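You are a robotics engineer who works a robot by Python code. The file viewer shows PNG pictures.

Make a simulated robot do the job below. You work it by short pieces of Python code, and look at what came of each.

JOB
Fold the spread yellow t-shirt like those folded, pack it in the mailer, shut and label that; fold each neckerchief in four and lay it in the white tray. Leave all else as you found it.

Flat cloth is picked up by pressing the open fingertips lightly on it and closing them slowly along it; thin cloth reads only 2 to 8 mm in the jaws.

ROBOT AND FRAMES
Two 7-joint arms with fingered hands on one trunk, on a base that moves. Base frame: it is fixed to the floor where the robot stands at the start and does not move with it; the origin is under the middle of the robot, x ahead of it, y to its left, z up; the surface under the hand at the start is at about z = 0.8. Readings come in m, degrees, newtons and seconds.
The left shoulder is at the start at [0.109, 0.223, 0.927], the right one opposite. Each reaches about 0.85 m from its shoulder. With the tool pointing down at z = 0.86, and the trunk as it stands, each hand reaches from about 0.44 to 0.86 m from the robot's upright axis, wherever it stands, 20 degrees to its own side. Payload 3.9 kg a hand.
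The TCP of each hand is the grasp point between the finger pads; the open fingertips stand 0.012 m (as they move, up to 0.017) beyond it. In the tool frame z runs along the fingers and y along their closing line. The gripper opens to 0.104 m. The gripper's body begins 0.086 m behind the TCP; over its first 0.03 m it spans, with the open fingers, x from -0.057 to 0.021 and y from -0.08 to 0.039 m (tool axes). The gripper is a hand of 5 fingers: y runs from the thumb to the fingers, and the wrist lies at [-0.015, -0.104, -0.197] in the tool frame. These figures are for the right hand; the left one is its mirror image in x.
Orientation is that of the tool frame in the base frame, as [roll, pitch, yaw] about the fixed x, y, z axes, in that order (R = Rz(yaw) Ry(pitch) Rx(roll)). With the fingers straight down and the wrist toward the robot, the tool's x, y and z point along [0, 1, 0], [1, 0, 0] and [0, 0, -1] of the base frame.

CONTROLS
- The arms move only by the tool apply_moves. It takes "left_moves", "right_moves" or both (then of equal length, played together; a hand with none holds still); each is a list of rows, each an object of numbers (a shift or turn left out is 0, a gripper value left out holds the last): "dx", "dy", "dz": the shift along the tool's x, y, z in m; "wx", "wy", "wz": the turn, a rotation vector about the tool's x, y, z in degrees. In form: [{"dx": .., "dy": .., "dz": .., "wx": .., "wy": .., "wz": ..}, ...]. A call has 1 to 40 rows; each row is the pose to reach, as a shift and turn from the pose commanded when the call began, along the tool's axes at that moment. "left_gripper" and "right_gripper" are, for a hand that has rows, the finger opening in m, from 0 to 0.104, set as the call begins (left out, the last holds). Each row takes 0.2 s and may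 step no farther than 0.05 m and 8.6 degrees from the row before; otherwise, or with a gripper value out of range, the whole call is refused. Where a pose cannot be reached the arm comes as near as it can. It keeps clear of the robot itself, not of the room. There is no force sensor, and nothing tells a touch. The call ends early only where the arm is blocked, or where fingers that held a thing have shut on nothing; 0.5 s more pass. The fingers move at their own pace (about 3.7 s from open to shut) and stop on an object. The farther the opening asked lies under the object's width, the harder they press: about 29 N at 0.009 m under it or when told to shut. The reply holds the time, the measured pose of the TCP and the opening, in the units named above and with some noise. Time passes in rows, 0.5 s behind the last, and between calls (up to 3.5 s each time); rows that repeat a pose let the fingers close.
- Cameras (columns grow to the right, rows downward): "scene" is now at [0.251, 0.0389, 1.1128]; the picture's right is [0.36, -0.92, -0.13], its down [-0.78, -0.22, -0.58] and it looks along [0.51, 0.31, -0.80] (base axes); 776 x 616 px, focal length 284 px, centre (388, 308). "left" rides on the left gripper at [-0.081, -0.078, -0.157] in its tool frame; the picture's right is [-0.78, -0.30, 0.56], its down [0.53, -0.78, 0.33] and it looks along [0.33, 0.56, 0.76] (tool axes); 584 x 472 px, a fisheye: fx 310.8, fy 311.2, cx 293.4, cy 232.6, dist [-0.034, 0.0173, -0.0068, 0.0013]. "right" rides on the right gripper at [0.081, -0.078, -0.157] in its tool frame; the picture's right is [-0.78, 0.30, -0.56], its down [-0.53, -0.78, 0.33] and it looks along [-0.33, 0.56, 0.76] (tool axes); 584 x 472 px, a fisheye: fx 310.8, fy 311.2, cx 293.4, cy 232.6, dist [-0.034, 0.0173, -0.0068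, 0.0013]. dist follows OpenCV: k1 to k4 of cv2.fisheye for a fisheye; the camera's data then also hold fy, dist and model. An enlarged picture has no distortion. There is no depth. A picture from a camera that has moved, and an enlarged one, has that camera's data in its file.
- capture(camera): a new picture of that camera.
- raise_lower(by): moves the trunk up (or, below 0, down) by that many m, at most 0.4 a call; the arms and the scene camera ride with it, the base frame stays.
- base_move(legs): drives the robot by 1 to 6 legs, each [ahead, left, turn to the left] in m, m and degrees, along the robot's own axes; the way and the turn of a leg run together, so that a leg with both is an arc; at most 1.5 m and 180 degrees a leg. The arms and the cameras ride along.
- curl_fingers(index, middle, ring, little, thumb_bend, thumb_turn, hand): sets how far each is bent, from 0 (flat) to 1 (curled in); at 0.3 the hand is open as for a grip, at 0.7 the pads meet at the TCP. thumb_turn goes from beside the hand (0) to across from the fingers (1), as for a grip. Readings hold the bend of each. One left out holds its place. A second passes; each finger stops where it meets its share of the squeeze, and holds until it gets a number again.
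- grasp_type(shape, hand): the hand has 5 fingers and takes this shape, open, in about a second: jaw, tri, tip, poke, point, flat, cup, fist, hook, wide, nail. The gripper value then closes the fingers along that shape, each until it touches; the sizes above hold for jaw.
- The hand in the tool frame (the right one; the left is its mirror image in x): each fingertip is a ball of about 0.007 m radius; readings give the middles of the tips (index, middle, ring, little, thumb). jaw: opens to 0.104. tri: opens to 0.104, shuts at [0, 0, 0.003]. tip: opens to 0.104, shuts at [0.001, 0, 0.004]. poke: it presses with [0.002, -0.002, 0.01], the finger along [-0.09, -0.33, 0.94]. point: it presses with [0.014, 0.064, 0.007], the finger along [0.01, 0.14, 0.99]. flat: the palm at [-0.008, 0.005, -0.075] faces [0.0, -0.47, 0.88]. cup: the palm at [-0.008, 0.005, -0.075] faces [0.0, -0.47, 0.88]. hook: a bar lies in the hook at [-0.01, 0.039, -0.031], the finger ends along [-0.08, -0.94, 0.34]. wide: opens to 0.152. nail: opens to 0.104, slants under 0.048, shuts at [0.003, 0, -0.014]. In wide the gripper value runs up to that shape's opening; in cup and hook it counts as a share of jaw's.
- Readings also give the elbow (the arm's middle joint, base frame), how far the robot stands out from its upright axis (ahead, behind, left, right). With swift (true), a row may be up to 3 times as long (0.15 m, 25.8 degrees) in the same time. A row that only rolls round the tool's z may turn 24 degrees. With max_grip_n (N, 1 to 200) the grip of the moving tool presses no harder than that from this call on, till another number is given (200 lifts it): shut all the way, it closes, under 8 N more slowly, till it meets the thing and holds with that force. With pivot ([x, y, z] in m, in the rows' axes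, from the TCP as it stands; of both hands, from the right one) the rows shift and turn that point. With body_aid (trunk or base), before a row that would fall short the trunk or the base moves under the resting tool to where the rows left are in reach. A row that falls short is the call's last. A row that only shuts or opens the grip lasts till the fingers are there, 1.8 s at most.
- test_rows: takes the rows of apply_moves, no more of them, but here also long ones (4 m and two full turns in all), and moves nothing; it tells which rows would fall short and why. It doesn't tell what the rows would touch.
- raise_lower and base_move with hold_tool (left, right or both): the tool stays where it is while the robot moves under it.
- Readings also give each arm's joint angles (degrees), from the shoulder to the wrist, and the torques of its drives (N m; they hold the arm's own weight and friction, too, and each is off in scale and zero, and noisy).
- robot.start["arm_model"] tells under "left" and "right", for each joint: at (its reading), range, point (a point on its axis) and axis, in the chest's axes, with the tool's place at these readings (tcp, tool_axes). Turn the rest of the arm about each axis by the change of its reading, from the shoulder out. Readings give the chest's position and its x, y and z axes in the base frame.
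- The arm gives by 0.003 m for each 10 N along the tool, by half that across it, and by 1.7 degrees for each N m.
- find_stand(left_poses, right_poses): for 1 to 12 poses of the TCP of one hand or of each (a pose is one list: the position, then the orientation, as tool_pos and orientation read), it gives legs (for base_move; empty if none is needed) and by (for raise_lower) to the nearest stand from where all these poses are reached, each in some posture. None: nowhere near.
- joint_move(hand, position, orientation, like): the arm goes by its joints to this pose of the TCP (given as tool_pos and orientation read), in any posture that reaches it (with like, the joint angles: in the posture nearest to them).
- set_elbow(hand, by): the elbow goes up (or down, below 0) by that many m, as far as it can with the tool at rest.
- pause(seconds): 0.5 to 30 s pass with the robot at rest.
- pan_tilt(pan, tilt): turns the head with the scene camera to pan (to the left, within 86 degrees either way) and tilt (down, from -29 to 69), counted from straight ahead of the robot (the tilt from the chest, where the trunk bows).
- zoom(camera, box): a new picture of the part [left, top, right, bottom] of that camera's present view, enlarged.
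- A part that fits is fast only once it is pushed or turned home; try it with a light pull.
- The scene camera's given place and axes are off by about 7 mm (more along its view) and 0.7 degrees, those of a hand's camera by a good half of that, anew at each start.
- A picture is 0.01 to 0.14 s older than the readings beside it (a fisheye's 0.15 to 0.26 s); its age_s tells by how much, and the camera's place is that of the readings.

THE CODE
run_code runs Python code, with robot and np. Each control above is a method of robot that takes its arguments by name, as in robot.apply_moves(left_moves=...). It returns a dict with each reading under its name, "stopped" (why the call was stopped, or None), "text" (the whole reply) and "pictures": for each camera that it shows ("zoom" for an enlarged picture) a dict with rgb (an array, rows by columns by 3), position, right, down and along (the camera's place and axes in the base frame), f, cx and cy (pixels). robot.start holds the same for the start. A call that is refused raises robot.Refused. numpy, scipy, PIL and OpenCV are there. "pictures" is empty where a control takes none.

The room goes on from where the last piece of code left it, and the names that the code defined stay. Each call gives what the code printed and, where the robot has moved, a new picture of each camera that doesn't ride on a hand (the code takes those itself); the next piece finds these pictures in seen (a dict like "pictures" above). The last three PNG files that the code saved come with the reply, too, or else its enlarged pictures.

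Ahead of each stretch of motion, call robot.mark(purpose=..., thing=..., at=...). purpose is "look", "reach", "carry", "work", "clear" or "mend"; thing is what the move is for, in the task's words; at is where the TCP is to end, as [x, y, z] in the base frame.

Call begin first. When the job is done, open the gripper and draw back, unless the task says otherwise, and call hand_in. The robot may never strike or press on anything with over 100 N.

Request:
begin()

```text
The code runs in /workdir/runs/start0.
clock: 0.0
left_tool_pos: [0.2278, 0.582, 0.914]
left_orientation: [-179.9, -0.1, 89.9]
left_finger_gap: 0.1035
left_shape: jaw
left_bend: [0.3, 0.3, 0.3, 0.3, 0.3, 0.97]
left_fingertips: [[-0.0057, 0.0573, 0.0028], [0.0107, 0.0581, 0.0041], [0.0281, 0.0603, 0.0002], [0.0428, 0.057, -0.0194], [0.0, -0.0587, 0.0014]]
left_joint angles: [105.9, 133.8, -54.0, 105.1, 117.2, -86.1, -20.9]
left_joint torques: [-4.38, 0.91, 5.97, -1.34, 0.31, 0.78, 0.07]
left_elbow: [-0.105, 0.471, 0.956]
right_tool_pos: [0.4306, 0.0728, 0.9594]
right_orientation: [-179.9, -0.1, 90.0]
right_finger_gap: 0.1038
right_shape: jaw
right_bend: [0.3, 0.3, 0.3, 0.3, 0.3, 0.97]
right_fingertips: [[0.0054, 0.0573, 0.0035], [-0.0111, 0.0588, 0.0035], [-0.0286, 0.0596, -0.0003], [-0.0431, 0.0568, -0.0189], [-0.0011, -0.059, 0.0023]]
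right_joint angles: [144.5, 6.5, -77.4, 103.7, -89.9, 102.4, -83.0]
right_joint torques: [10.09, 0.85, 4.61, -2.73, -0.92, 0.09, 0.06]
right_elbow: [0.378, -0.241, 1.115]
trunk travel left (down, up): [-0.073, 0.318]
robot x, y, heading: [0.0029, 0.0015, 0.2]
stands out: [0.51, 0.45, 0.64, 0.3]
chest position: [0.072, 0.0023, 0.9407]
chest axes: [[0.9369, -0.0008, -0.3496], [0.0, 1.0, -0.0024], [0.3496, 0.0023, 0.9369]]
head pan, tilt: [22.4, 35.2]
at 0 s; pictures: scene
```

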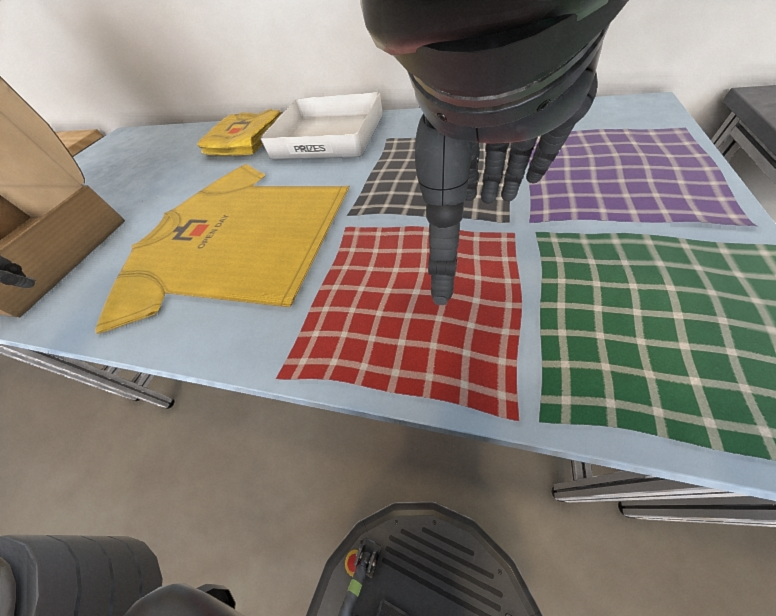

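```python
import numpy as np, cv2, json
from PIL import Image
print(robot.start.keys())
print(robot.start['text'][:300])
print(json.dumps(robot.start['arm_model'], default=str)[:3000])
p=robot.start['pictures']['scene']
print({k:v for k,v in p.items() if k!='rgb'})
for c in ['left','right']:
    r=robot.capture(camera=c)
    pp=r['pictures'][c]
    print({k:v for k,v in pp.items() if k!='rgb'})
    Image.fromarray(pp['rgb']).save(f'{c}0.png')
```

```text
dict_keys(['stopped', 'text', 'clock', 'left_tool_pos', 'left_orientation', 'left_finger_gap', 'left_shape', 'left_bend', 'left_fingertips', 'left_joint angles', 'left_joint torques', 'left_elbow', 'right_tool_pos', 'right_orientation', 'right_finger_gap', 'right_shape', 'right_bend', 'right_fingertips', 'right_joint angles', 'right_joint torques', 'right_elbow', 'trunk travel left (down, up)', 'robot x, y, heading', 'stands out', 'chest position', 'chest axes', 'head pan, tilt', 'pictures', 'arm_model'])
clock: 0.0
left_tool_pos: [0.2278, 0.582, 0.914]
left_orientation: [-179.9, -0.1, 89.9]
left_finger_gap: 0.1035
left_shape: jaw
left_bend: [0.3, 0.3, 0.3, 0.3, 0.3, 0.97]
left_fingertips: [[-0.0057, 0.0573, 0.0028], [0.0107, 0.0581, 0.0041], [0.0281, 0.0603, 0.0002], [0.0428, 0.057, -0.0194], [0.0, 
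{"left": {"at": [105.91, 133.83, -53.96, 105.08, 117.15, -86.12, -20.91], "range": [[-66.0, 170.0], [-23.0, 147.0], [-147.0, 147.0], [2.0, 144.0], [-164.0, 164.0], [-115.0, 115.0], [-172.0, 172.0]], "point": [[0.0388, 0.1513, 0.0007], [0.0388, 0.2208, 0.0009], [-0.0267, 0.2917, -0.0177], [-0.1716, 0.4683, -0.0464], [-0.1284, 0.5192, 0.0264], [-0.0136, 0.5915, 0.1809], [0.0328, 0.5917, 0.1514]], "axis": [[0.0008, -1.0, -0.0023], [-0.275, -0.0024, 0.9614], [0.6664, -0.7213, 0.1888], [0.6301, 0.4095, -0.6598], [-0.5582, -0.3518, -0.7514], [0.1927, -0.9359, 0.2949], [-0.843, -0.0041, 0.5379]], "slides": [false, false, false, false, false, false, false], "tcp": [0.1532, 0.5776, 0.0325], "tool_axes": [[-0.0008, 1.0, 0.0064], [0.9369, -0.0015, 0.3495], [0.3495, 0.0063, -0.9369]]}, "right": {"at": [144.48, 6.47, -77.41, 103.67, -89.91, 102.44, -82.97], "range": [[-66.0, 170.0], [-23.0, 147.0], [-147.0, 147.0], [2.0, 144.0], [-164.0, 164.0], [-115.0, 115.0], [-172.0, 172.0]], "point": [[0.0391, -0.1558, 0.0], [0.0391, -0.2253, -0.0001], [0.0958, -0.2365, 0.0794], [0.2258, -0.2432, 0.2693], [0.2125, -0.1471, 0.288], [0.1615, 0.052, 0.2923], [0.2079, 0.0523, 0.2627]], "axis": [[0.0008, -1.0, -0.0023], [0.8144, 0.002, -0.5802], [0.5766, -0.114, 0.809], [-0.8089, -0.2186, 0.5458], [-0.2477, 0.9686, 0.0208], [-0.5345, -0.1187, -0.8368], [0.8424, 0.0046, -0.5388]], "slides": [false, false, false, false, false, false, false], "tcp": [0.3281, 0.0682, 0.1439], "tool_axes": [[-0.0019, 1.0, 0.0055], [0.9373, -0.0002, 0.3486], [0.3486, 0.0058, -0.9373]]}}
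{'position': array([0.251 , 0.0389, 1.1128]), 'right': array([ 0.3577, -0.9246, -0.1312]), 'down': array([-0.7846, -0.2213, -0.5791]), 'along': array([ 0.5064,  0.3101, -0.8046]), 'f': 284.2, 'cx': 388.0, 'cy': 308.0, 'age_s': 0.037}
{'position': array([0.15  , 0.5008, 1.0713]), 'right': array([-0.2976, -0.7749, -0.5577]), 'down': array([-0.7758,  0.5367, -0.3318]), 'along': array([ 0.5563,  0.334 , -0.7609]), 'f': 310.8, 'cx': 293.4, 'cy': 232.6, 'fy': 311.2, 'dist': array([-0.034 ,  0.0173, -0.0068,  0.0013]), 'model': 'fisheye', 'age_s': 0.198}
{'position': array([0.3527, 0.1534, 1.1171]), 'right': array([ 0.2964, -0.7766,  0.5559]), 'down': array([-0.7774, -0.5344, -0.3319]), 'along': array([ 0.5548, -0.3337, -0.7621]), 'f': 310.8, 'cx': 293.4, 'cy': 232.6, 'fy': 311.2, 'dist': array([-0.034 ,  0.0173, -0.0068,  0.0013]), 'model': 'fisheye', 'age_s': 0.191}
at 0 s; pictures: left0.png, right0.png
```

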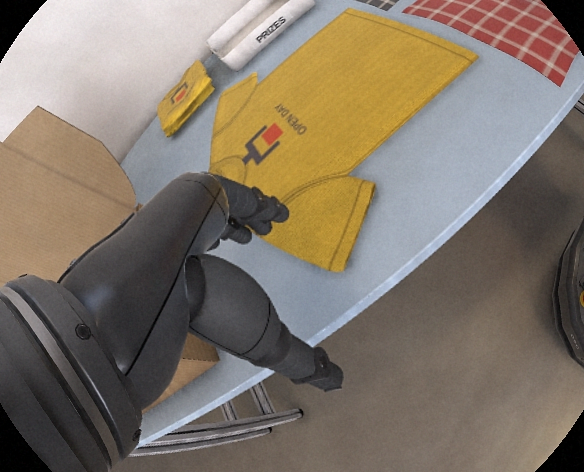

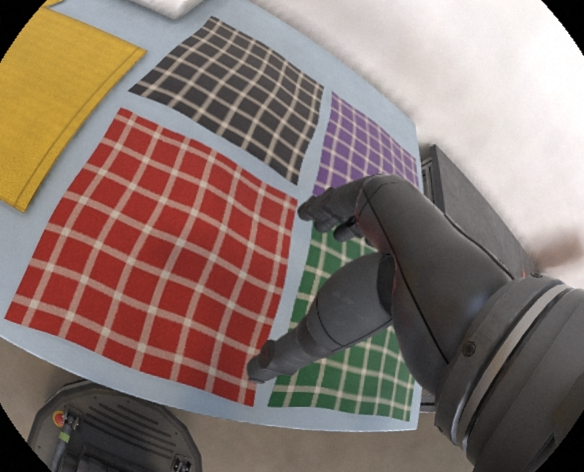

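```python
robot.mark(purpose="look", thing="mailer and label", at=[0.2278,0.582,0.914])
views={}
views['s0']=robot.start['pictures']['scene']
r=robot.pan_tilt(pan=62,tilt=22)
print(r['text'])
views['s1']=r['pictures']['scene']
print({k:v for k,v in views['s1'].items() if k!='rgb'})
```

```text
clock: 1.3
left_tool_pos: [0.2279, 0.5822, 0.9141]
left_orientation: [-179.9, 0.0, 89.9]
left_finger_gap: 0.1035
left_shape: jaw
left_bend: [0.3, 0.3, 0.3, 0.3, 0.3, 0.97]
left_fingertips: [[-0.0057, 0.0573, 0.0028], [0.0107, 0.0581, 0.0041], [0.0281, 0.0603, 0.0002], [0.0428, 0.057, -0.0194], [0.0, -0.0587, 0.0014]]
left_joint angles: [105.8, 133.7, -53.9, 105.0, 117.2, -86.2, -20.9]
left_joint torques: [-4.3, 0.93, 6.06, -1.33, 0.32, 0.77, 0.06]
left_elbow: [-0.105, 0.471, 0.956]
right_tool_pos: [0.4309, 0.0725, 0.9594]
right_orientation: [-179.8, 0.0, 90.0]
right_finger_gap: 0.1038
right_shape: jaw
right_bend: [0.3, 0.3, 0.3, 0.3, 0.3, 0.97]
right_fingertips: [[0.0054, 0.0573, 0.0035], [-0.0111, 0.0588, 0.0035], [-0.0286, 0.0596, -0.0003], [-0.0431, 0.0568, -0.0189], [-0.0011, -0.059, 0.0023]]
right_joint angles: [144.5, 6.5, -77.4, 103.6, -89.9, 102.5, -83.1]
right_joint torques: [10.14, 0.96, 4.22, -3.03, -0.87, 0.06, 0.04]
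right_elbow: [0.378, -0.241, 1.114]
trunk travel left (down, up): [-0.073, 0.318]
robot x, y, heading: [0.0029, 0.0015, 0.2]
stands out: [0.51, 0.45, 0.64, 0.3]
chest position: [0.072, 0.0023, 0.9407]
chest axes: [[0.9369, -0.0009, -0.3496], [0.0, 1.0, -0.0024], [0.3496, 0.0023, 0.9369]]
head pan, tilt: [50.4, 25.9]
cut short: leg 1
Traceback (most recent call last):
  File "code2", line 6, in <module>
    views['s1']=r['pictures']['scene']
                ~~~~~~~~~~~~~^^^^^^^^^
KeyError: 'scene'
at 1 s; pictures: scene
```

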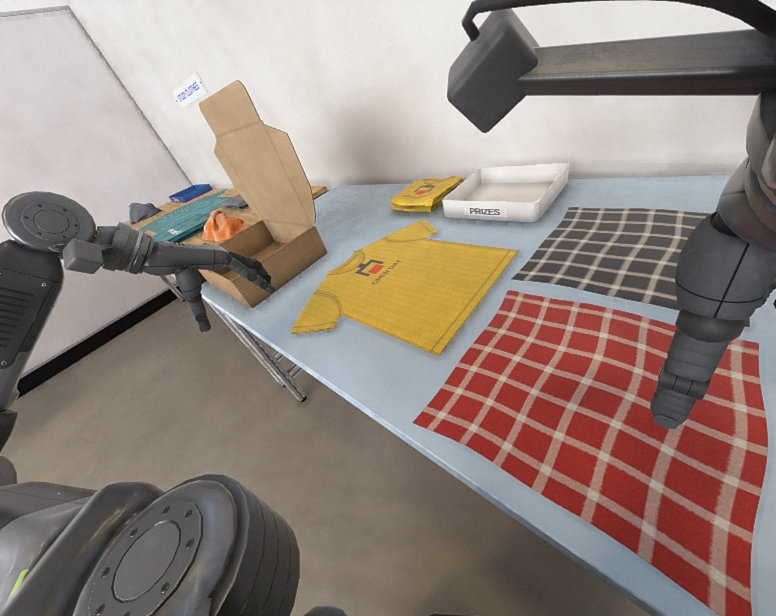

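```python
views['s1']=seen['scene']
print({k:v for k,v in views['s1'].items() if k!='rgb'})
print(r['stopped'])
def zoom(cam,box,name=None):
    r=robot.zoom(camera=cam,box=list(box))
    p=r['pictures']['zoom']
    if name:
        Image.fromarray(p['rgb']).save(name+'.png'); views[name]=p
    return p
p=zoom('scene',[110,60,370,320],'z1'); print(p['rgb'].shape,{k:v for k,v in p.items() if k!='rgb'})
p=zoom('scene',[380,150,480,230],'z2')
p=zoom('scene',[280,140,600,380],'z3')
```

```text
{'position': array([0.2337, 0.0793, 1.136 ]), 'right': array([ 0.7223, -0.6376, -0.2679]), 'down': array([-0.5748, -0.338 , -0.7452]), 'along': array([ 0.3846,  0.6922, -0.6106]), 'f': 284.2, 'cx': 388.0, 'cy': 308.0, 'age_s': 0.04}
None
(616, 776, 3) {'position': array([0.2337, 0.0793, 1.136 ]), 'right': array([ 0.7223, -0.6376, -0.2679]), 'down': array([-0.5748, -0.338 , -0.7452]), 'along': array([ 0.3846,  0.6922, -0.6106]), 'f': 673.4, 'cx': 738.6, 'cy': 587.6, 'age_s': 0.04}
at 1 s; pictures: z1.png, z2.png, z3.png
```

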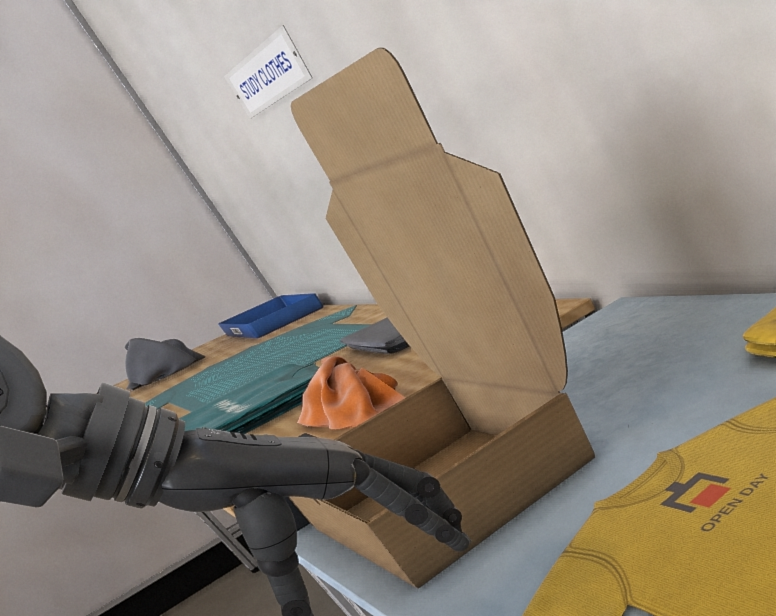

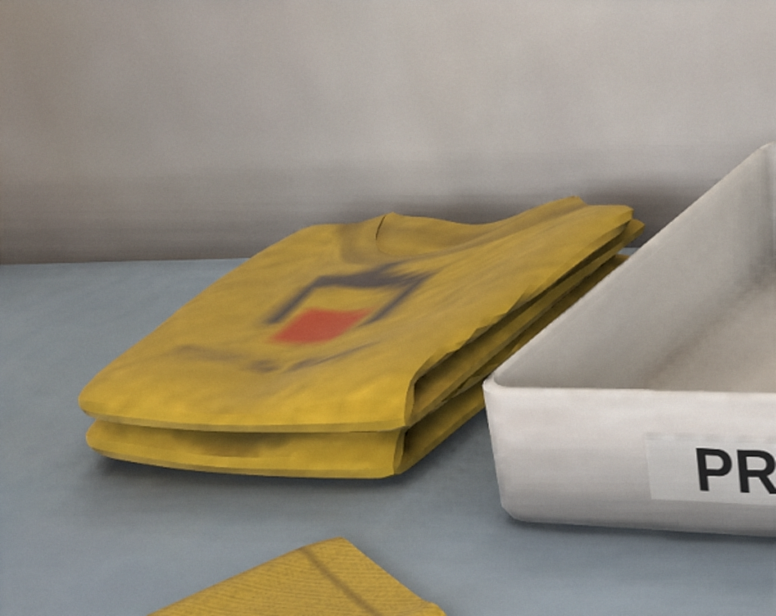

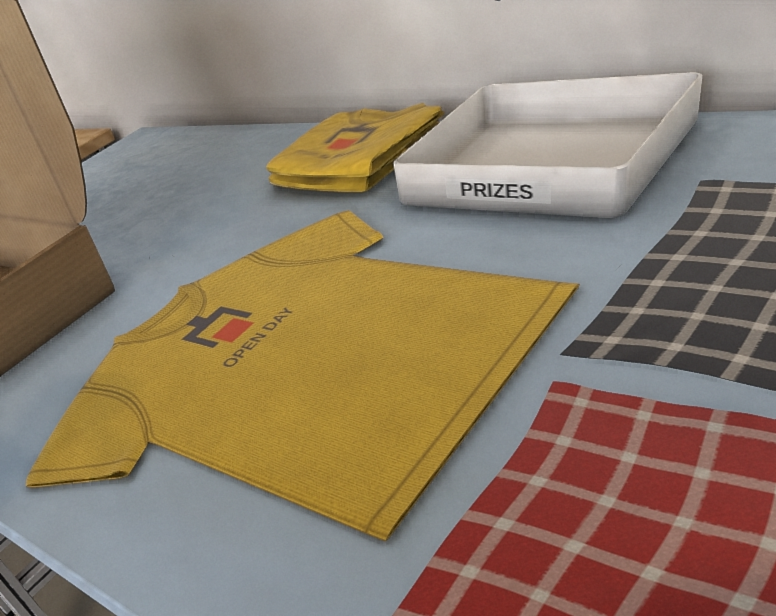

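```python
from scipy.spatial.transform import Rotation as Rot
def camR(p): return np.array([p['right'],p['down'],p['along']],float)
def proj(p,P):
    P=np.asarray(P,float); sh=P.shape[:-1]
    Q=(P.reshape(-1,3)-np.asarray(p['position']))@camR(p).T
    if p.get('model')=='fisheye':
        rr=np.hypot(Q[:,0],Q[:,1]); th=np.arctan2(rr,Q[:,2]); k=p['dist']
        td=th*(1+k[0]*th**2+k[1]*th**4+k[2]*th**6+k[3]*th**8)
        s=td/np.maximum(rr,1e-9)
        uv=np.stack([p['f']*Q[:,0]*s+p['cx'],p['fy']*Q[:,1]*s+p['cy']],1)
        uv[th>1.4]=-1e4
    else:
        uv=np.stack([p['f']*Q[:,0]/Q[:,2]+p['cx'],p['f']*Q[:,1]/Q[:,2]+p['cy']],1)
        uv[Q[:,2]<=0.01]=-1e4
    return uv.reshape(sh+(2,))
def ray(p,u,v):
    if p.get('model')=='fisheye':
        x=(u-p['cx'])/p['f']; y=(v-p['cy'])/p['fy']; td=np.hypot(x,y); th=td; k=p['dist']
        for i in range(20):
            th=td/(1+k[0]*th**2+k[1]*th**4+k[2]*th**6+k[3]*th**8)
        s=np.sin(th)/max(td,1e-9); d=np.array([x*s,y*s,np.cos(th)])
    else:
        d=np.array([(u-p['cx'])/p['f'],(v-p['cy'])/p['f'],1.0])
    d=camR(p).T@d
    return d/np.linalg.norm(d)
def hit(p,u,v,z):
    d=ray(p,u,v); o=np.asarray(p['position'],float)
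    return o+d*(z-o[2])/d[2]
def tri(obs):
    A=np.zeros((3,3)); b=np.zeros(3)
    for p,u,v in obs:
        d=ray(p,u,v); M=np.eye(3)-np.outer(d,d); A+=M; b+=M@np.asarray(p['position'],float)
    X=np.linalg.solve(A,b)
    res=[np.linalg.norm(np.cross(X-np.asarray(p['position']),ray(p,u,v))) for p,u,v in obs]
    return X,np.round(res,4)
def ortho(p,z,xr,yr,res=0.001,name=None,grid=0.05,ret=False):
    # picture: up = +x, left = +y
    xs=np.arange(xr[1],xr[0],-res); ys=np.arange(yr[1],yr[0],-res)
    X,Y=np.meshgrid(xs,ys,indexing='ij')
    uv=proj(p,np.stack([X,Y,np.full_like(X,z)],-1)).astype(np.float32)
    im=cv2.remap(np.ascontiguousarray(p['rgb']),uv[...,0],uv[...,1],cv2.INTER_CUBIC)
    raw=im.copy()
    if grid:
        ov=im.copy()
        for x in np.arange(np.ceil(xr[0]/grid)*grid,xr[1],grid):
            i=int(round((xr[1]-x)/res)); cv2.line(ov,(0,i),(im.shape[1],i),(0,255,255),1)
        for y in np.arange(np.ceil(yr[0]/grid)*grid,yr[1],grid):
            j=int(round((yr[1]-y)/res)); cv2.line(ov,(j,0),(j,im.shape[0]),(0,255,255),1)
        im=cv2.addWeighted(im,0.7,ov,0.3,0)
        for x in np.arange(np.ceil(xr[0]/grid)*grid,xr[1],grid):
            i=int(round((xr[1]-x)/res)); cv2.putText(im,f'{x:.2f}',(2,i-2),0,0.38,(255,0,255),1)
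        for y in np.arange(np.ceil(yr[0]/grid)*grid,yr[1],grid):
            j=int(round((yr[1]-y)/res)); cv2.putText(im,f'{y:.2f}',(j+2,10),0,0.38,(255,0,255),1)
    if name: Image.fromarray(im).save(name+'.png')
    return raw if ret else None
views['l0']=robot.capture(camera='left')['pictures']['left']
views['r0']=robot.capture(camera='right')['pictures']['right']
s0,s1,l0,r0=[views[k] for k in ['s0','s1','l0','r0']]
# triangulate some corners
print(tri([(s0,276,379),(s1,413,422),(r0,5,318)]))
print(tri([(s0,345,226),(s1,508,291),(r0,121,108)]))
print(tri([(s0,292,306),(s1,440,354),(r0,24,212),(l0,479,57)]))
print(tri([(s0,349,186),(s1,517,250),(r0,147,51),(l0,348,9)]))
print(tri([(s0,96,333),(s1,292,333),(l0,343,271)]))
ortho(s0,0.8,(0.15,1.05),(-0.5,0.9),0.00125,'o0',0.1)
ortho(s1,0.8,(0.15,1.05),(-0.3,1.1),0.00125,'o1',0.1)
```

```text
(array([0.31253467, 0.26109302, 0.79295864]), array([0.0016, 0.0022, 0.0007]))
(array([0.58961368, 0.29687913, 0.8029381 ]), array([0.0015, 0.0006, 0.001 ]))
(array([0.41340446, 0.30150586, 0.79814326]), array([0.0025, 0.0039, 0.0016, 0.0035]))
(array([0.71076283, 0.34953976, 0.79968466]), array([0.0023, 0.0028, 0.0015, 0.0026]))
(array([0.28218136, 0.58809743, 0.79388587]), array([0.0003, 0.0044, 0.0041]))
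at 1 s; pictures: o0.png, o1.png
```

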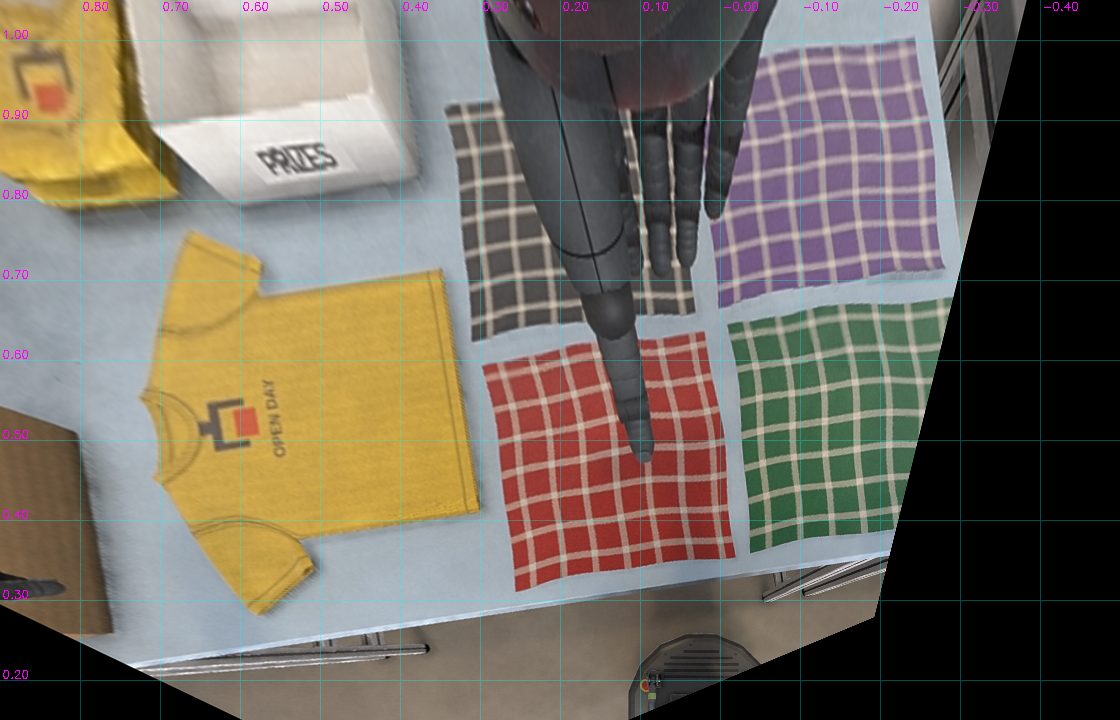

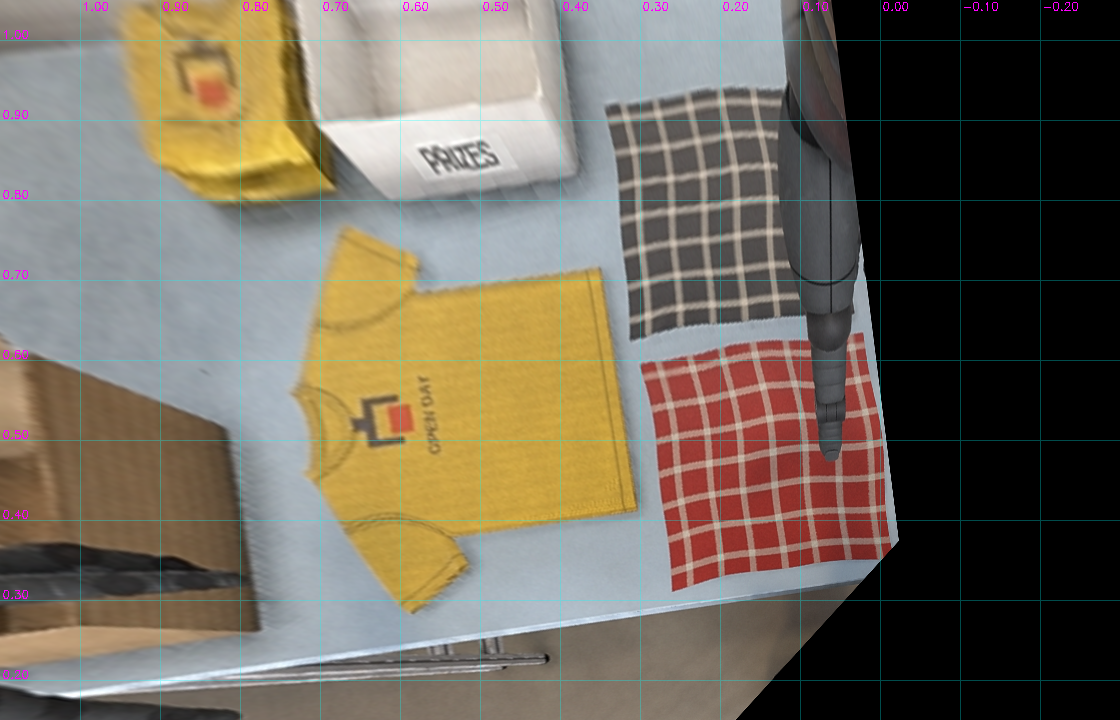

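```python
p=zoom('scene',[190,190,340,310],'z1')
p=zoom('left',[0,80,300,460],'z2')
p=zoom('left',[130,20,270,150],'z3')
```

```text
at 1 s; pictures: z1.png, z2.png, z3.png
```

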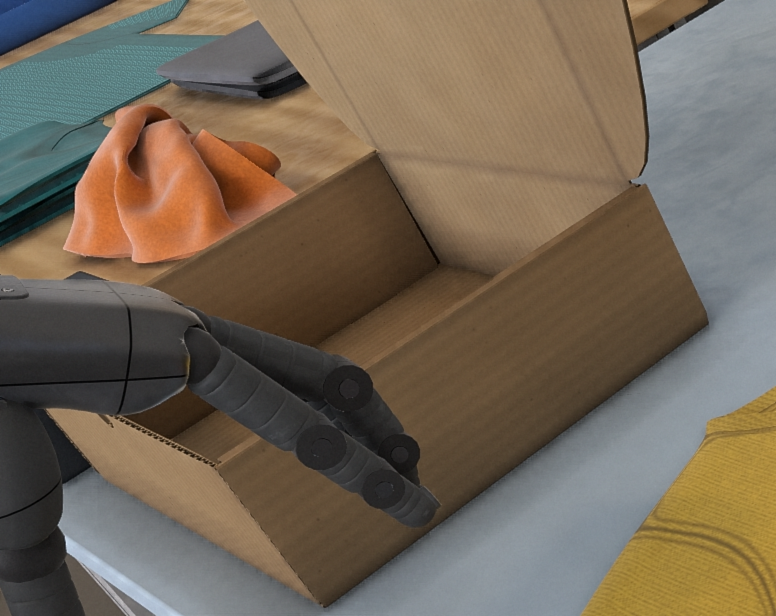

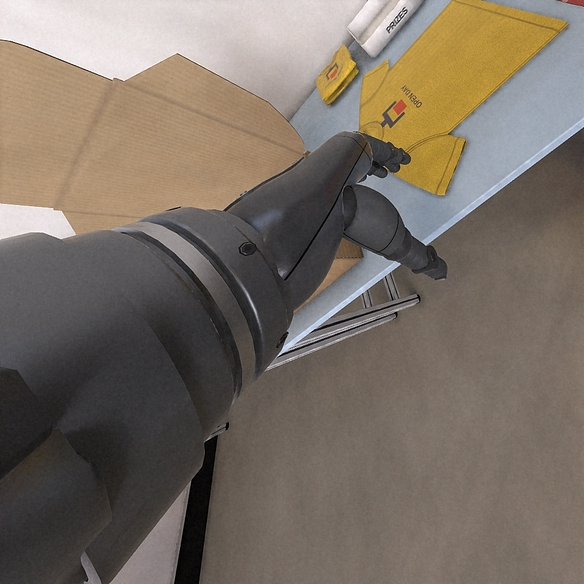

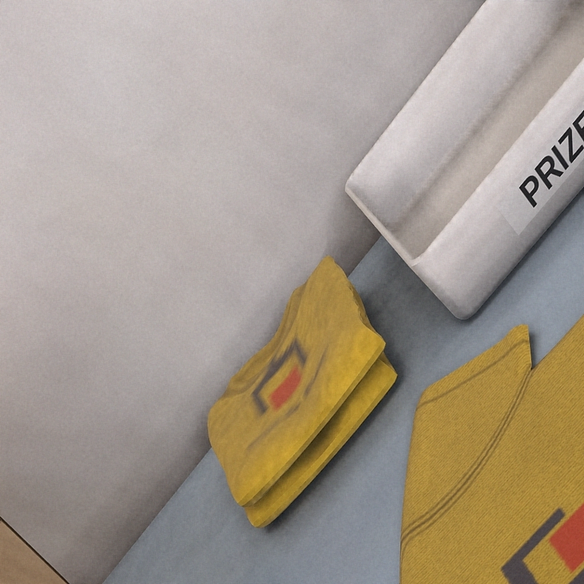

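```python
p=zoom('left',[300,160,400,280],'z1')
p=zoom('right',[0,130,100,230],'z2')
p=zoom('scene',[280,290,360,350],'z3')
```

```text
at 1 s; pictures: z1.png, z2.png, z3.png
```

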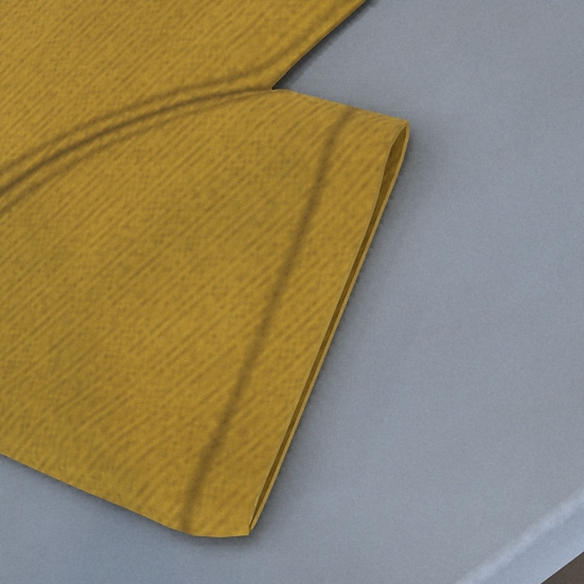

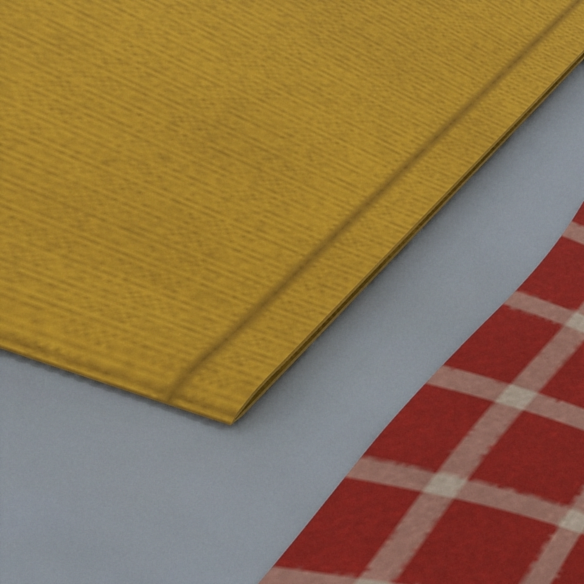

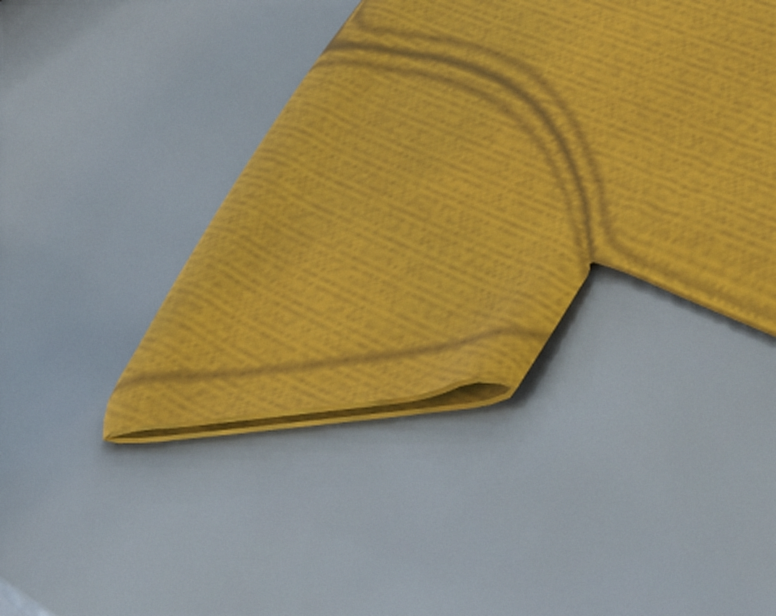

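```python
from scipy.optimize import least_squares
AM=robot.start['arm_model']
def rotm(a,th):
    a=np.asarray(a,float); a=a/np.linalg.norm(a); K=np.array([[0,-a[2],a[1]],[a[2],0,-a[0]],[-a[1],a[0],0]])
    return np.eye(3)+np.sin(th)*K+(1-np.cos(th))*K@K
def fk_chest(h,q,full=False):
    m=AM[h]; R=np.eye(3); t=np.zeros(3); pts=[]; axs=[]
    for i in range(7):
        a=np.array(m['axis'][i]); p=np.array(m['point'][i])
        pts.append(R@p+t); axs.append(R@a/np.linalg.norm(a))
        Ri=rotm(a,np.radians(q[i]-m['at'][i]))
        t=t+R@(p-Ri@p); R=R@Ri
    T=Rot.from_matrix(np.array(m['tool_axes']).T).as_matrix()
    if full: return R@np.array(m['tcp'])+t,R@T,np.array(pts),np.array(axs)
    return R@np.array(m['tcp'])+t,R@T
def chest_of(s): return np.array(s['chest position']),np.array(s['chest axes']).T
def fk(h,q,ch):
    p,R=fk_chest(h,q); return ch[0]+ch[1]@p,ch[1]@R
def ori2R(o): return Rot.from_euler('xyz',o,degrees=True).as_matrix()
def R2ori(R): return Rot.from_matrix(R).as_euler('xyz',degrees=True)
def ik(h,P,R,ch,q0,it=80,margin=3):
    lo,hi=np.array(AM[h]['range']).T; lo=lo+margin; hi=hi-margin
    Pc=ch[1].T@(np.asarray(P)-ch[0]); Rc=ch[1].T@R; q=np.clip(np.array(q0,float),lo,hi)
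    for i in range(it):
        p,Rr,pts,axs=fk_chest(h,q,True)
        e=np.r_[Pc-p,0.25*Rot.from_matrix(Rc@Rr.T).as_rotvec()]
        if np.linalg.norm(e)<3e-4: break
        J=np.vstack([np.cross(axs,p-pts).T,0.25*axs.T])
        w=np.ones(7)
        for k in range(3):
            Jw=J*w; dq=w*(Jw.T@np.linalg.solve(Jw@Jw.T+1e-4*np.eye(6),e))
            bad=((q>=hi-1e-6)&(dq>0))|((q<=lo+1e-6)&(dq<0))
            if not bad.any(): break
            w[bad]=0
        dq=np.degrees(dq); dq*=min(1,15/max(np.abs(dq).max(),1e-9)); q=np.clip(q+dq,lo,hi)
    return q,np.linalg.norm(e)
S=robot.start; ch0=chest_of(S)
for h in ['left','right']:
    p,R=fk(h,S[h+'_joint angles'],ch0); print(p,R2ori(R))
    p,R,pts,axs=fk_chest(h,S[h+'_joint angles'],True); print(np.round(pts@ch0[1].T+ch0[0],3))
# base front in the picture
for z in [0.15,0.25,0.3]: print(z,hit(s0,420,503,z))
for z in [0.0,0.2]: print('leg',hit(s0,170,405,z),hit(s0,553,495,z),hit(s0,620,512,z))
print(tri([(s0,170,403),(s1,303,399),(l0,301,413)]))
# table edge
e1=hit(s0,0,340,0.797); e2=hit(s0,776,497,0.797); print(e1,e2,np.degrees(np.arctan2(e2[0]-e1[0],e1[1]-e2[1])))
print(hit(s0,122,126,0.797),hit(s0,672,92,0.797),hit(s1,344,185,0.797))
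```

```text
[0.22720814 0.57953613 0.9159803 ] [-1.79984052e+02 -1.59319237e-01  8.98582281e+01]
[[ 0.109  0.154  0.927]
 [ 0.109  0.223  0.927]
 [ 0.041  0.294  0.933]
 [-0.105  0.471  0.956]
 [-0.039  0.522  1.009]
 [ 0.123  0.594  1.113]
 [ 0.156  0.594  1.069]]
[0.42961583 0.07055016 0.96078964] [-179.95154521   -0.21376268   90.04506398]
[[ 0.109 -0.154  0.927]
 [ 0.109 -0.223  0.927]
 [ 0.189 -0.234  0.982]
 [ 0.378 -0.241  1.115]
 [ 0.372 -0.144  1.137]
 [ 0.325  0.055  1.158]
 [ 0.359  0.055  1.114]]
0.15 [0.25759411 0.08175032 0.15      ]
0.25 [0.25690922 0.07729973 0.25      ]
0.3 [0.25656678 0.07507443 0.3       ]
leg [0.20685113 1.20376489 0.        ] [ 0.42545477 -0.28944616  0.        ] [ 0.44818691 -0.46706063  0.        ]
leg [0.21478587 0.99440743 0.2       ] [ 0.39410057 -0.23043355  0.2       ] [ 0.41274713 -0.37612593  0.2       ]
(array([ 0.20304775,  1.23956784, -0.02446955]), array([0.0098, 0.0096, 0.0175]))
[0.21886234 0.74644883 0.797     ] [ 0.36011677 -0.21473185  0.797     ] 8.36030409845599
[0.9355742  1.37665441 0.797     ] [ 1.18147509 -0.24508885  0.797     ] [0.95064663 1.36763265 0.797     ]
at 1 s; pictures: none, as the robot has not moved
```

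```python
TA=np.radians(8.4); U=np.array([np.cos(TA),np.sin(TA),0]); V=np.array([-np.sin(TA),np.cos(TA),0]); O=np.array([0.3285,0,0])
def W(u,v,z): return O+u*U+v*V+np.array([0,0,z])
def T(P): P=np.asarray(P,float); return np.stack([(P-O)@U,(P-O)@V,P[...,2]],-1)
def show(s,full=False):
    print('t',s['clock'],'stopped',s['stopped'], [l for l in s['text'].split('\n') if 'short' in l or 'block' in l or 'fell' in l])
    for h in ['left','right']:
        print(h,'uvz',np.round(T(s[h+'_tool_pos']),4),'ori',s[h+'_orientation'],'gap',s[h+'_finger_gap'],'q',s[h+'_joint angles'])
        if full: print('   bend',s[h+'_bend'],'tips',s[h+'_fingertips'],'tq',s[h+'_joint torques'])
    print('base',s['robot x, y, heading'],'chest',s['chest position'],s['chest axes'][0],'travel',s['trunk travel left (down, up)'],'head',s['head pan, tilt'])
robot.mark(purpose="reach", thing="spread yellow t-shirt", at=[0.2278,0.582,1.114])
S=robot.raise_lower(by=0.2); show(S)
print(S['text'])
```

```text
t 4.4 stopped None []
left uvz [-0.0156  0.591   1.1136] ori [179.9, -0.2, 89.8] gap 0.1035 q [82.0, 125.0, -57.2, 105.5, 112.4, -74.8, -15.0]
right uvz [0.1108 0.0575 1.1585] ori [-180.0, -0.2, 90.0] gap 0.1038 q [121.7, 7.5, -84.7, 95.2, -97.8, 94.7, -92.8]
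base [0.0029, 0.0015, 0.2] chest [-0.0154, 0.003, 1.1585] [0.9987, -0.0001, -0.0513] travel [-0.273, 0.118] head [50.4, 25.9]
clock: 4.4
left_tool_pos: [0.2267, 0.5824, 1.1136]
left_orientation: [179.9, -0.2, 89.8]
left_finger_gap: 0.1035
left_shape: jaw
left_bend: [0.3, 0.3, 0.3, 0.3, 0.3, 0.97]
left_fingertips: [[-0.0057, 0.0573, 0.0028], [0.0107, 0.0581, 0.0041], [0.0281, 0.0603, 0.0002], [0.0428, 0.057, -0.0194], [0.0, -0.0587, 0.0014]]
left_joint angles: [82.0, 125.0, -57.2, 105.5, 112.4, -74.8, -15.0]
left_joint torques: [-1.11, 3.2, 6.86, -1.7, 0.27, 0.71, 0.08]
left_elbow: [-0.144, 0.501, 1.201]
right_tool_pos: [0.4297, 0.0731, 1.1585]
right_orientation: [-180.0, -0.2, 90.0]
right_finger_gap: 0.1038
right_shape: jaw
right_bend: [0.3, 0.3, 0.3, 0.3, 0.3, 0.97]
right_fingertips: [[0.0054, 0.0573, 0.0035], [-0.0111, 0.0588, 0.0035], [-0.0286, 0.0596, -0.0003], [-0.0431, 0.0568, -0.0189], [-0.0011, -0.059, 0.0023]]
right_joint angles: [121.7, 7.5, -84.7, 95.2, -97.8, 94.7, -92.8]
right_joint torques: [12.95, -0.41, 5.32, -2.5, -0.81, -0.02, 0.01]
right_elbow: [0.311, -0.246, 1.316]
trunk travel left (down, up): [-0.273, 0.118]
robot x, y, heading: [0.0029, 0.0015, 0.2]
stands out: [0.5, 0.38, 0.64, 0.3]
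chest position: [-0.0154, 0.003, 1.1585]
chest axes: [[0.9987, -0.0001, -0.0513], [0.0, 1.0, -0.0026], [0.0513, 0.0026, 0.9987]]
head pan, tilt: [50.4, 25.9]
at 4 s; pictures: scene
```

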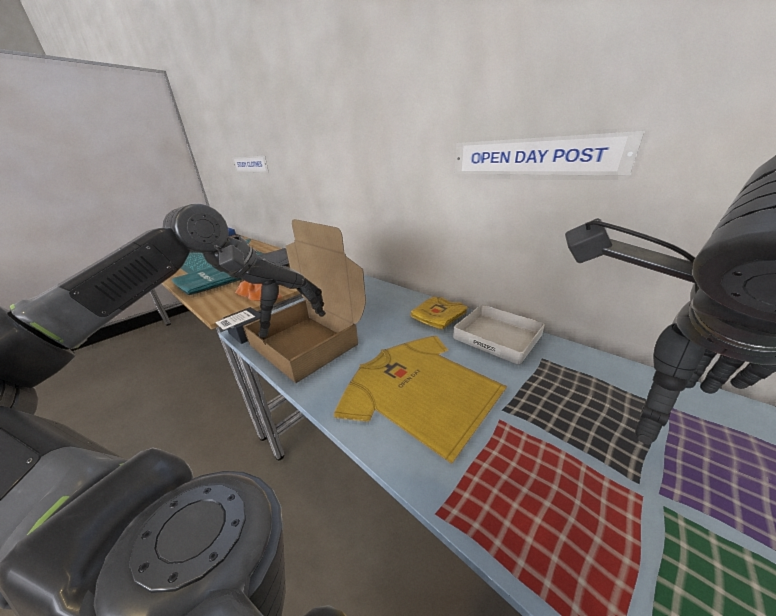

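```python
views['s2']=s2=seen['scene']
print({k:v for k,v in s2.items() if k!='rgb'})
p=zoom('scene',[200,280,300,360],'z1')
p=zoom('scene',[210,210,400,390],'z2')
p=zoom('scene',[400,275,550,375],'z3')
```

```text
{'position': array([0.08  , 0.0801, 1.3935]), 'right': array([ 0.77  , -0.637 , -0.0379]), 'down': array([-0.3235, -0.3385, -0.8836]), 'along': array([ 0.55  ,  0.6926, -0.4666]), 'f': 284.2, 'cx': 388.0, 'cy': 308.0, 'age_s': 0.037}
at 4 s; pictures: z1.png, z2.png, z3.png
```

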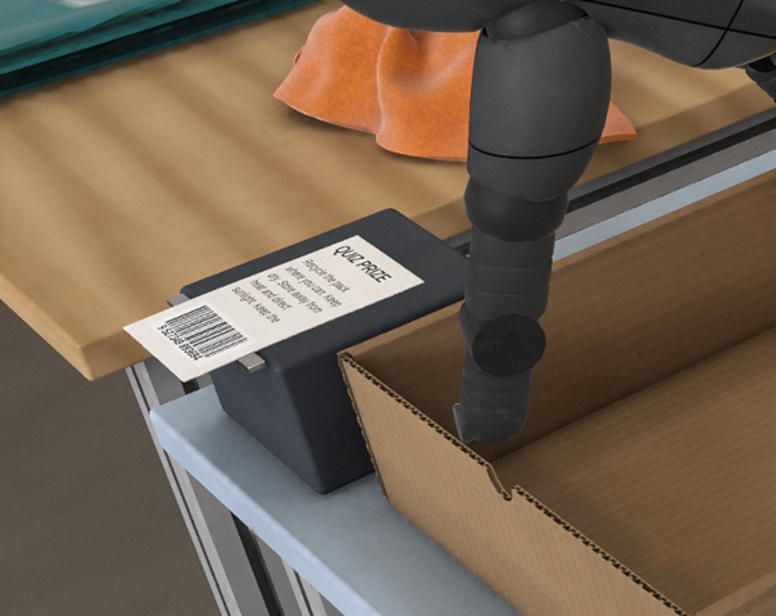

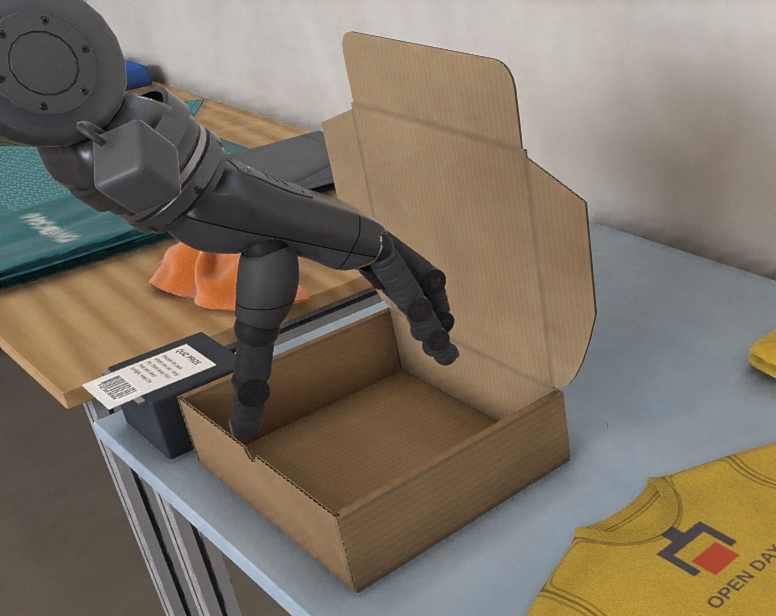

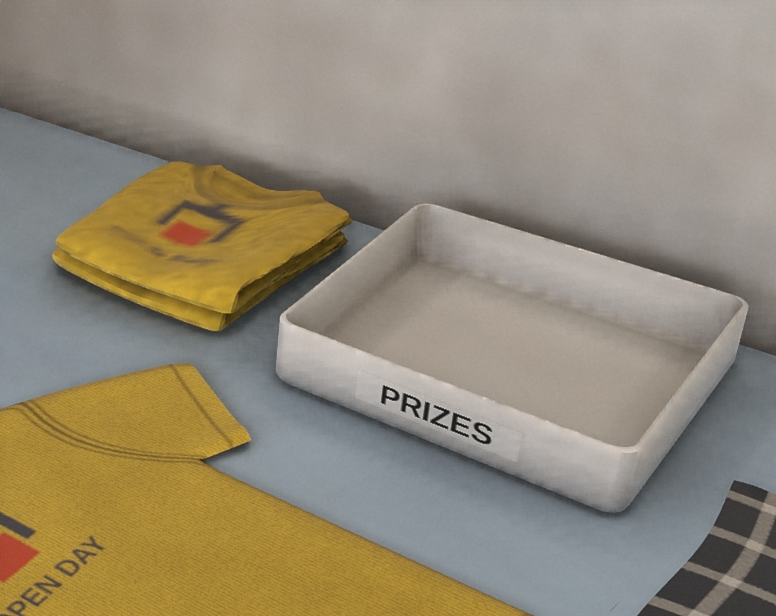

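```python
z1,z2,z3=views['z1'],views['z2'],views['z3']
views['box_a']=z2; views['lab_a']=z1; views['tray_a']=z3
ZT=0.797
def pt(name,P): print(name,np.round(T(P),4))
pt('box FR bot',hit(z2,356,592,ZT)); pt('box BR bot',hit(z2,569,459,ZT)); pt('box FL bot',hit(z2,196,455,ZT)); pt('box BL in',hit(z2,401,367,ZT+0.003))
def hgt(p,u,v,P):
    d=ray(p,u,v); o=p['position']; s=((P[:2]-o[:2])@d[:2])/(d[:2]@d[:2]); return o+s*d
pt('box FR top',hgt(z2,338,518,hit(z2,356,592,ZT))); pt('box BR top',hgt(z2,563,390,hit(z2,569,459,ZT)))
pt('stack FL',hit(z3,55,262,ZT+0.01)); pt('stack FR',hit(z3,220,331,ZT));
for n,(a,b) in dict(FL=(56,240),FR=(233,312),BR=(350,212),BL=(168,162)).items(): pt('stack top '+n,hit(z3,a,b,ZT+0.035))
pt('tray FL',hit(z3,282,383,ZT)); pt('tray FR',hit(z3,618,513,ZT)); pt('tray top',hgt(z3,630,452,hit(z3,618,513,ZT)))
for n,(a,b) in dict(FL=(279,318),FR=(632,454),BR=(749,303),BL=(422,203)).items(): pt('tray top '+n,hit(z3,a,b,ZT+0.055))
def orthoT(p,z,ur,vr,res=0.001,name=None,grid=0.05):
    us=np.arange(ur[1],ur[0],-res); vs=np.arange(vr[1],vr[0],-res)
    A,B=np.meshgrid(us,vs,indexing='ij')
    P=O+A[...,None]*U+B[...,None]*V+np.array([0,0,z])
    uv=proj(p,P).astype(np.float32)
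    im=cv2.remap(np.ascontiguousarray(p['rgb']),uv[...,0],uv[...,1],cv2.INTER_CUBIC); raw=im.copy()
    if grid:
        ov=im.copy()
        gu=np.arange(np.ceil(ur[0]/grid)*grid,ur[1],grid); gv=np.arange(np.ceil(vr[0]/grid)*grid,vr[1],grid)
        for x in gu: i=int(round((ur[1]-x)/res)); cv2.line(ov,(0,i),(im.shape[1],i),(0,255,255),1)
        for y in gv: j=int(round((vr[1]-y)/res)); cv2.line(ov,(j,0),(j,im.shape[0]),(0,255,255),1)
        im=cv2.addWeighted(im,0.72,ov,0.28,0)
        for x in gu: i=int(round((ur[1]-x)/res)); cv2.putText(im,f'{x:.2f}',(2,i-2),0,0.38,(255,0,255),1)
        for y in gv: j=int(round((vr[1]-y)/res)); cv2.putText(im,f'{y:.2f}',(j+2,10),0,0.38,(255,0,255),1)
    if name: Image.fromarray(im).save(name+'.png')
    return raw
p=zoom('scene',[320,320,520,480]); views['shirt_a']=p
orthoT(p,0.801,(-0.02,0.6),(0.2,0.85),0.0008,'o0');
orthoT(z3,ZT+0.035,(0.5,0.85),(0.55,0.9),0.0005,'o1');
```

```text
box FR bot [0.0527 0.7839 0.797 ]
box BR bot [0.3132 0.7868 0.797 ]
box FL bot [0.0579 1.1151 0.797 ]
box BL in [0.3131 1.098  0.8   ]
box FR top [0.053  0.7838 0.8798]
box BR top [0.3142 0.786  0.8827]
stack FL [0.5814 0.7526 0.807 ]
stack FR [0.5888 0.6018 0.797 ]
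stack top FL [0.575  0.7466 0.832 ]
stack top FR [0.5681 0.5798 0.832 ]
stack top BR [0.7581 0.589  0.832 ]
stack top BL [0.7468 0.757  0.832 ]
tray FL [0.5574 0.5308 0.797 ]
tray FR [0.5619 0.2999 0.797 ]
tray top [0.5617 0.3008 0.843 ]
tray top FL [0.5522 0.5346 0.852 ]
tray top FR [0.5474 0.2962 0.852 ]
tray top BR [0.7669 0.2959 0.852 ]
tray top BL [0.7705 0.5356 0.852 ]
at 4 s; pictures: o0.png, o1.png
```

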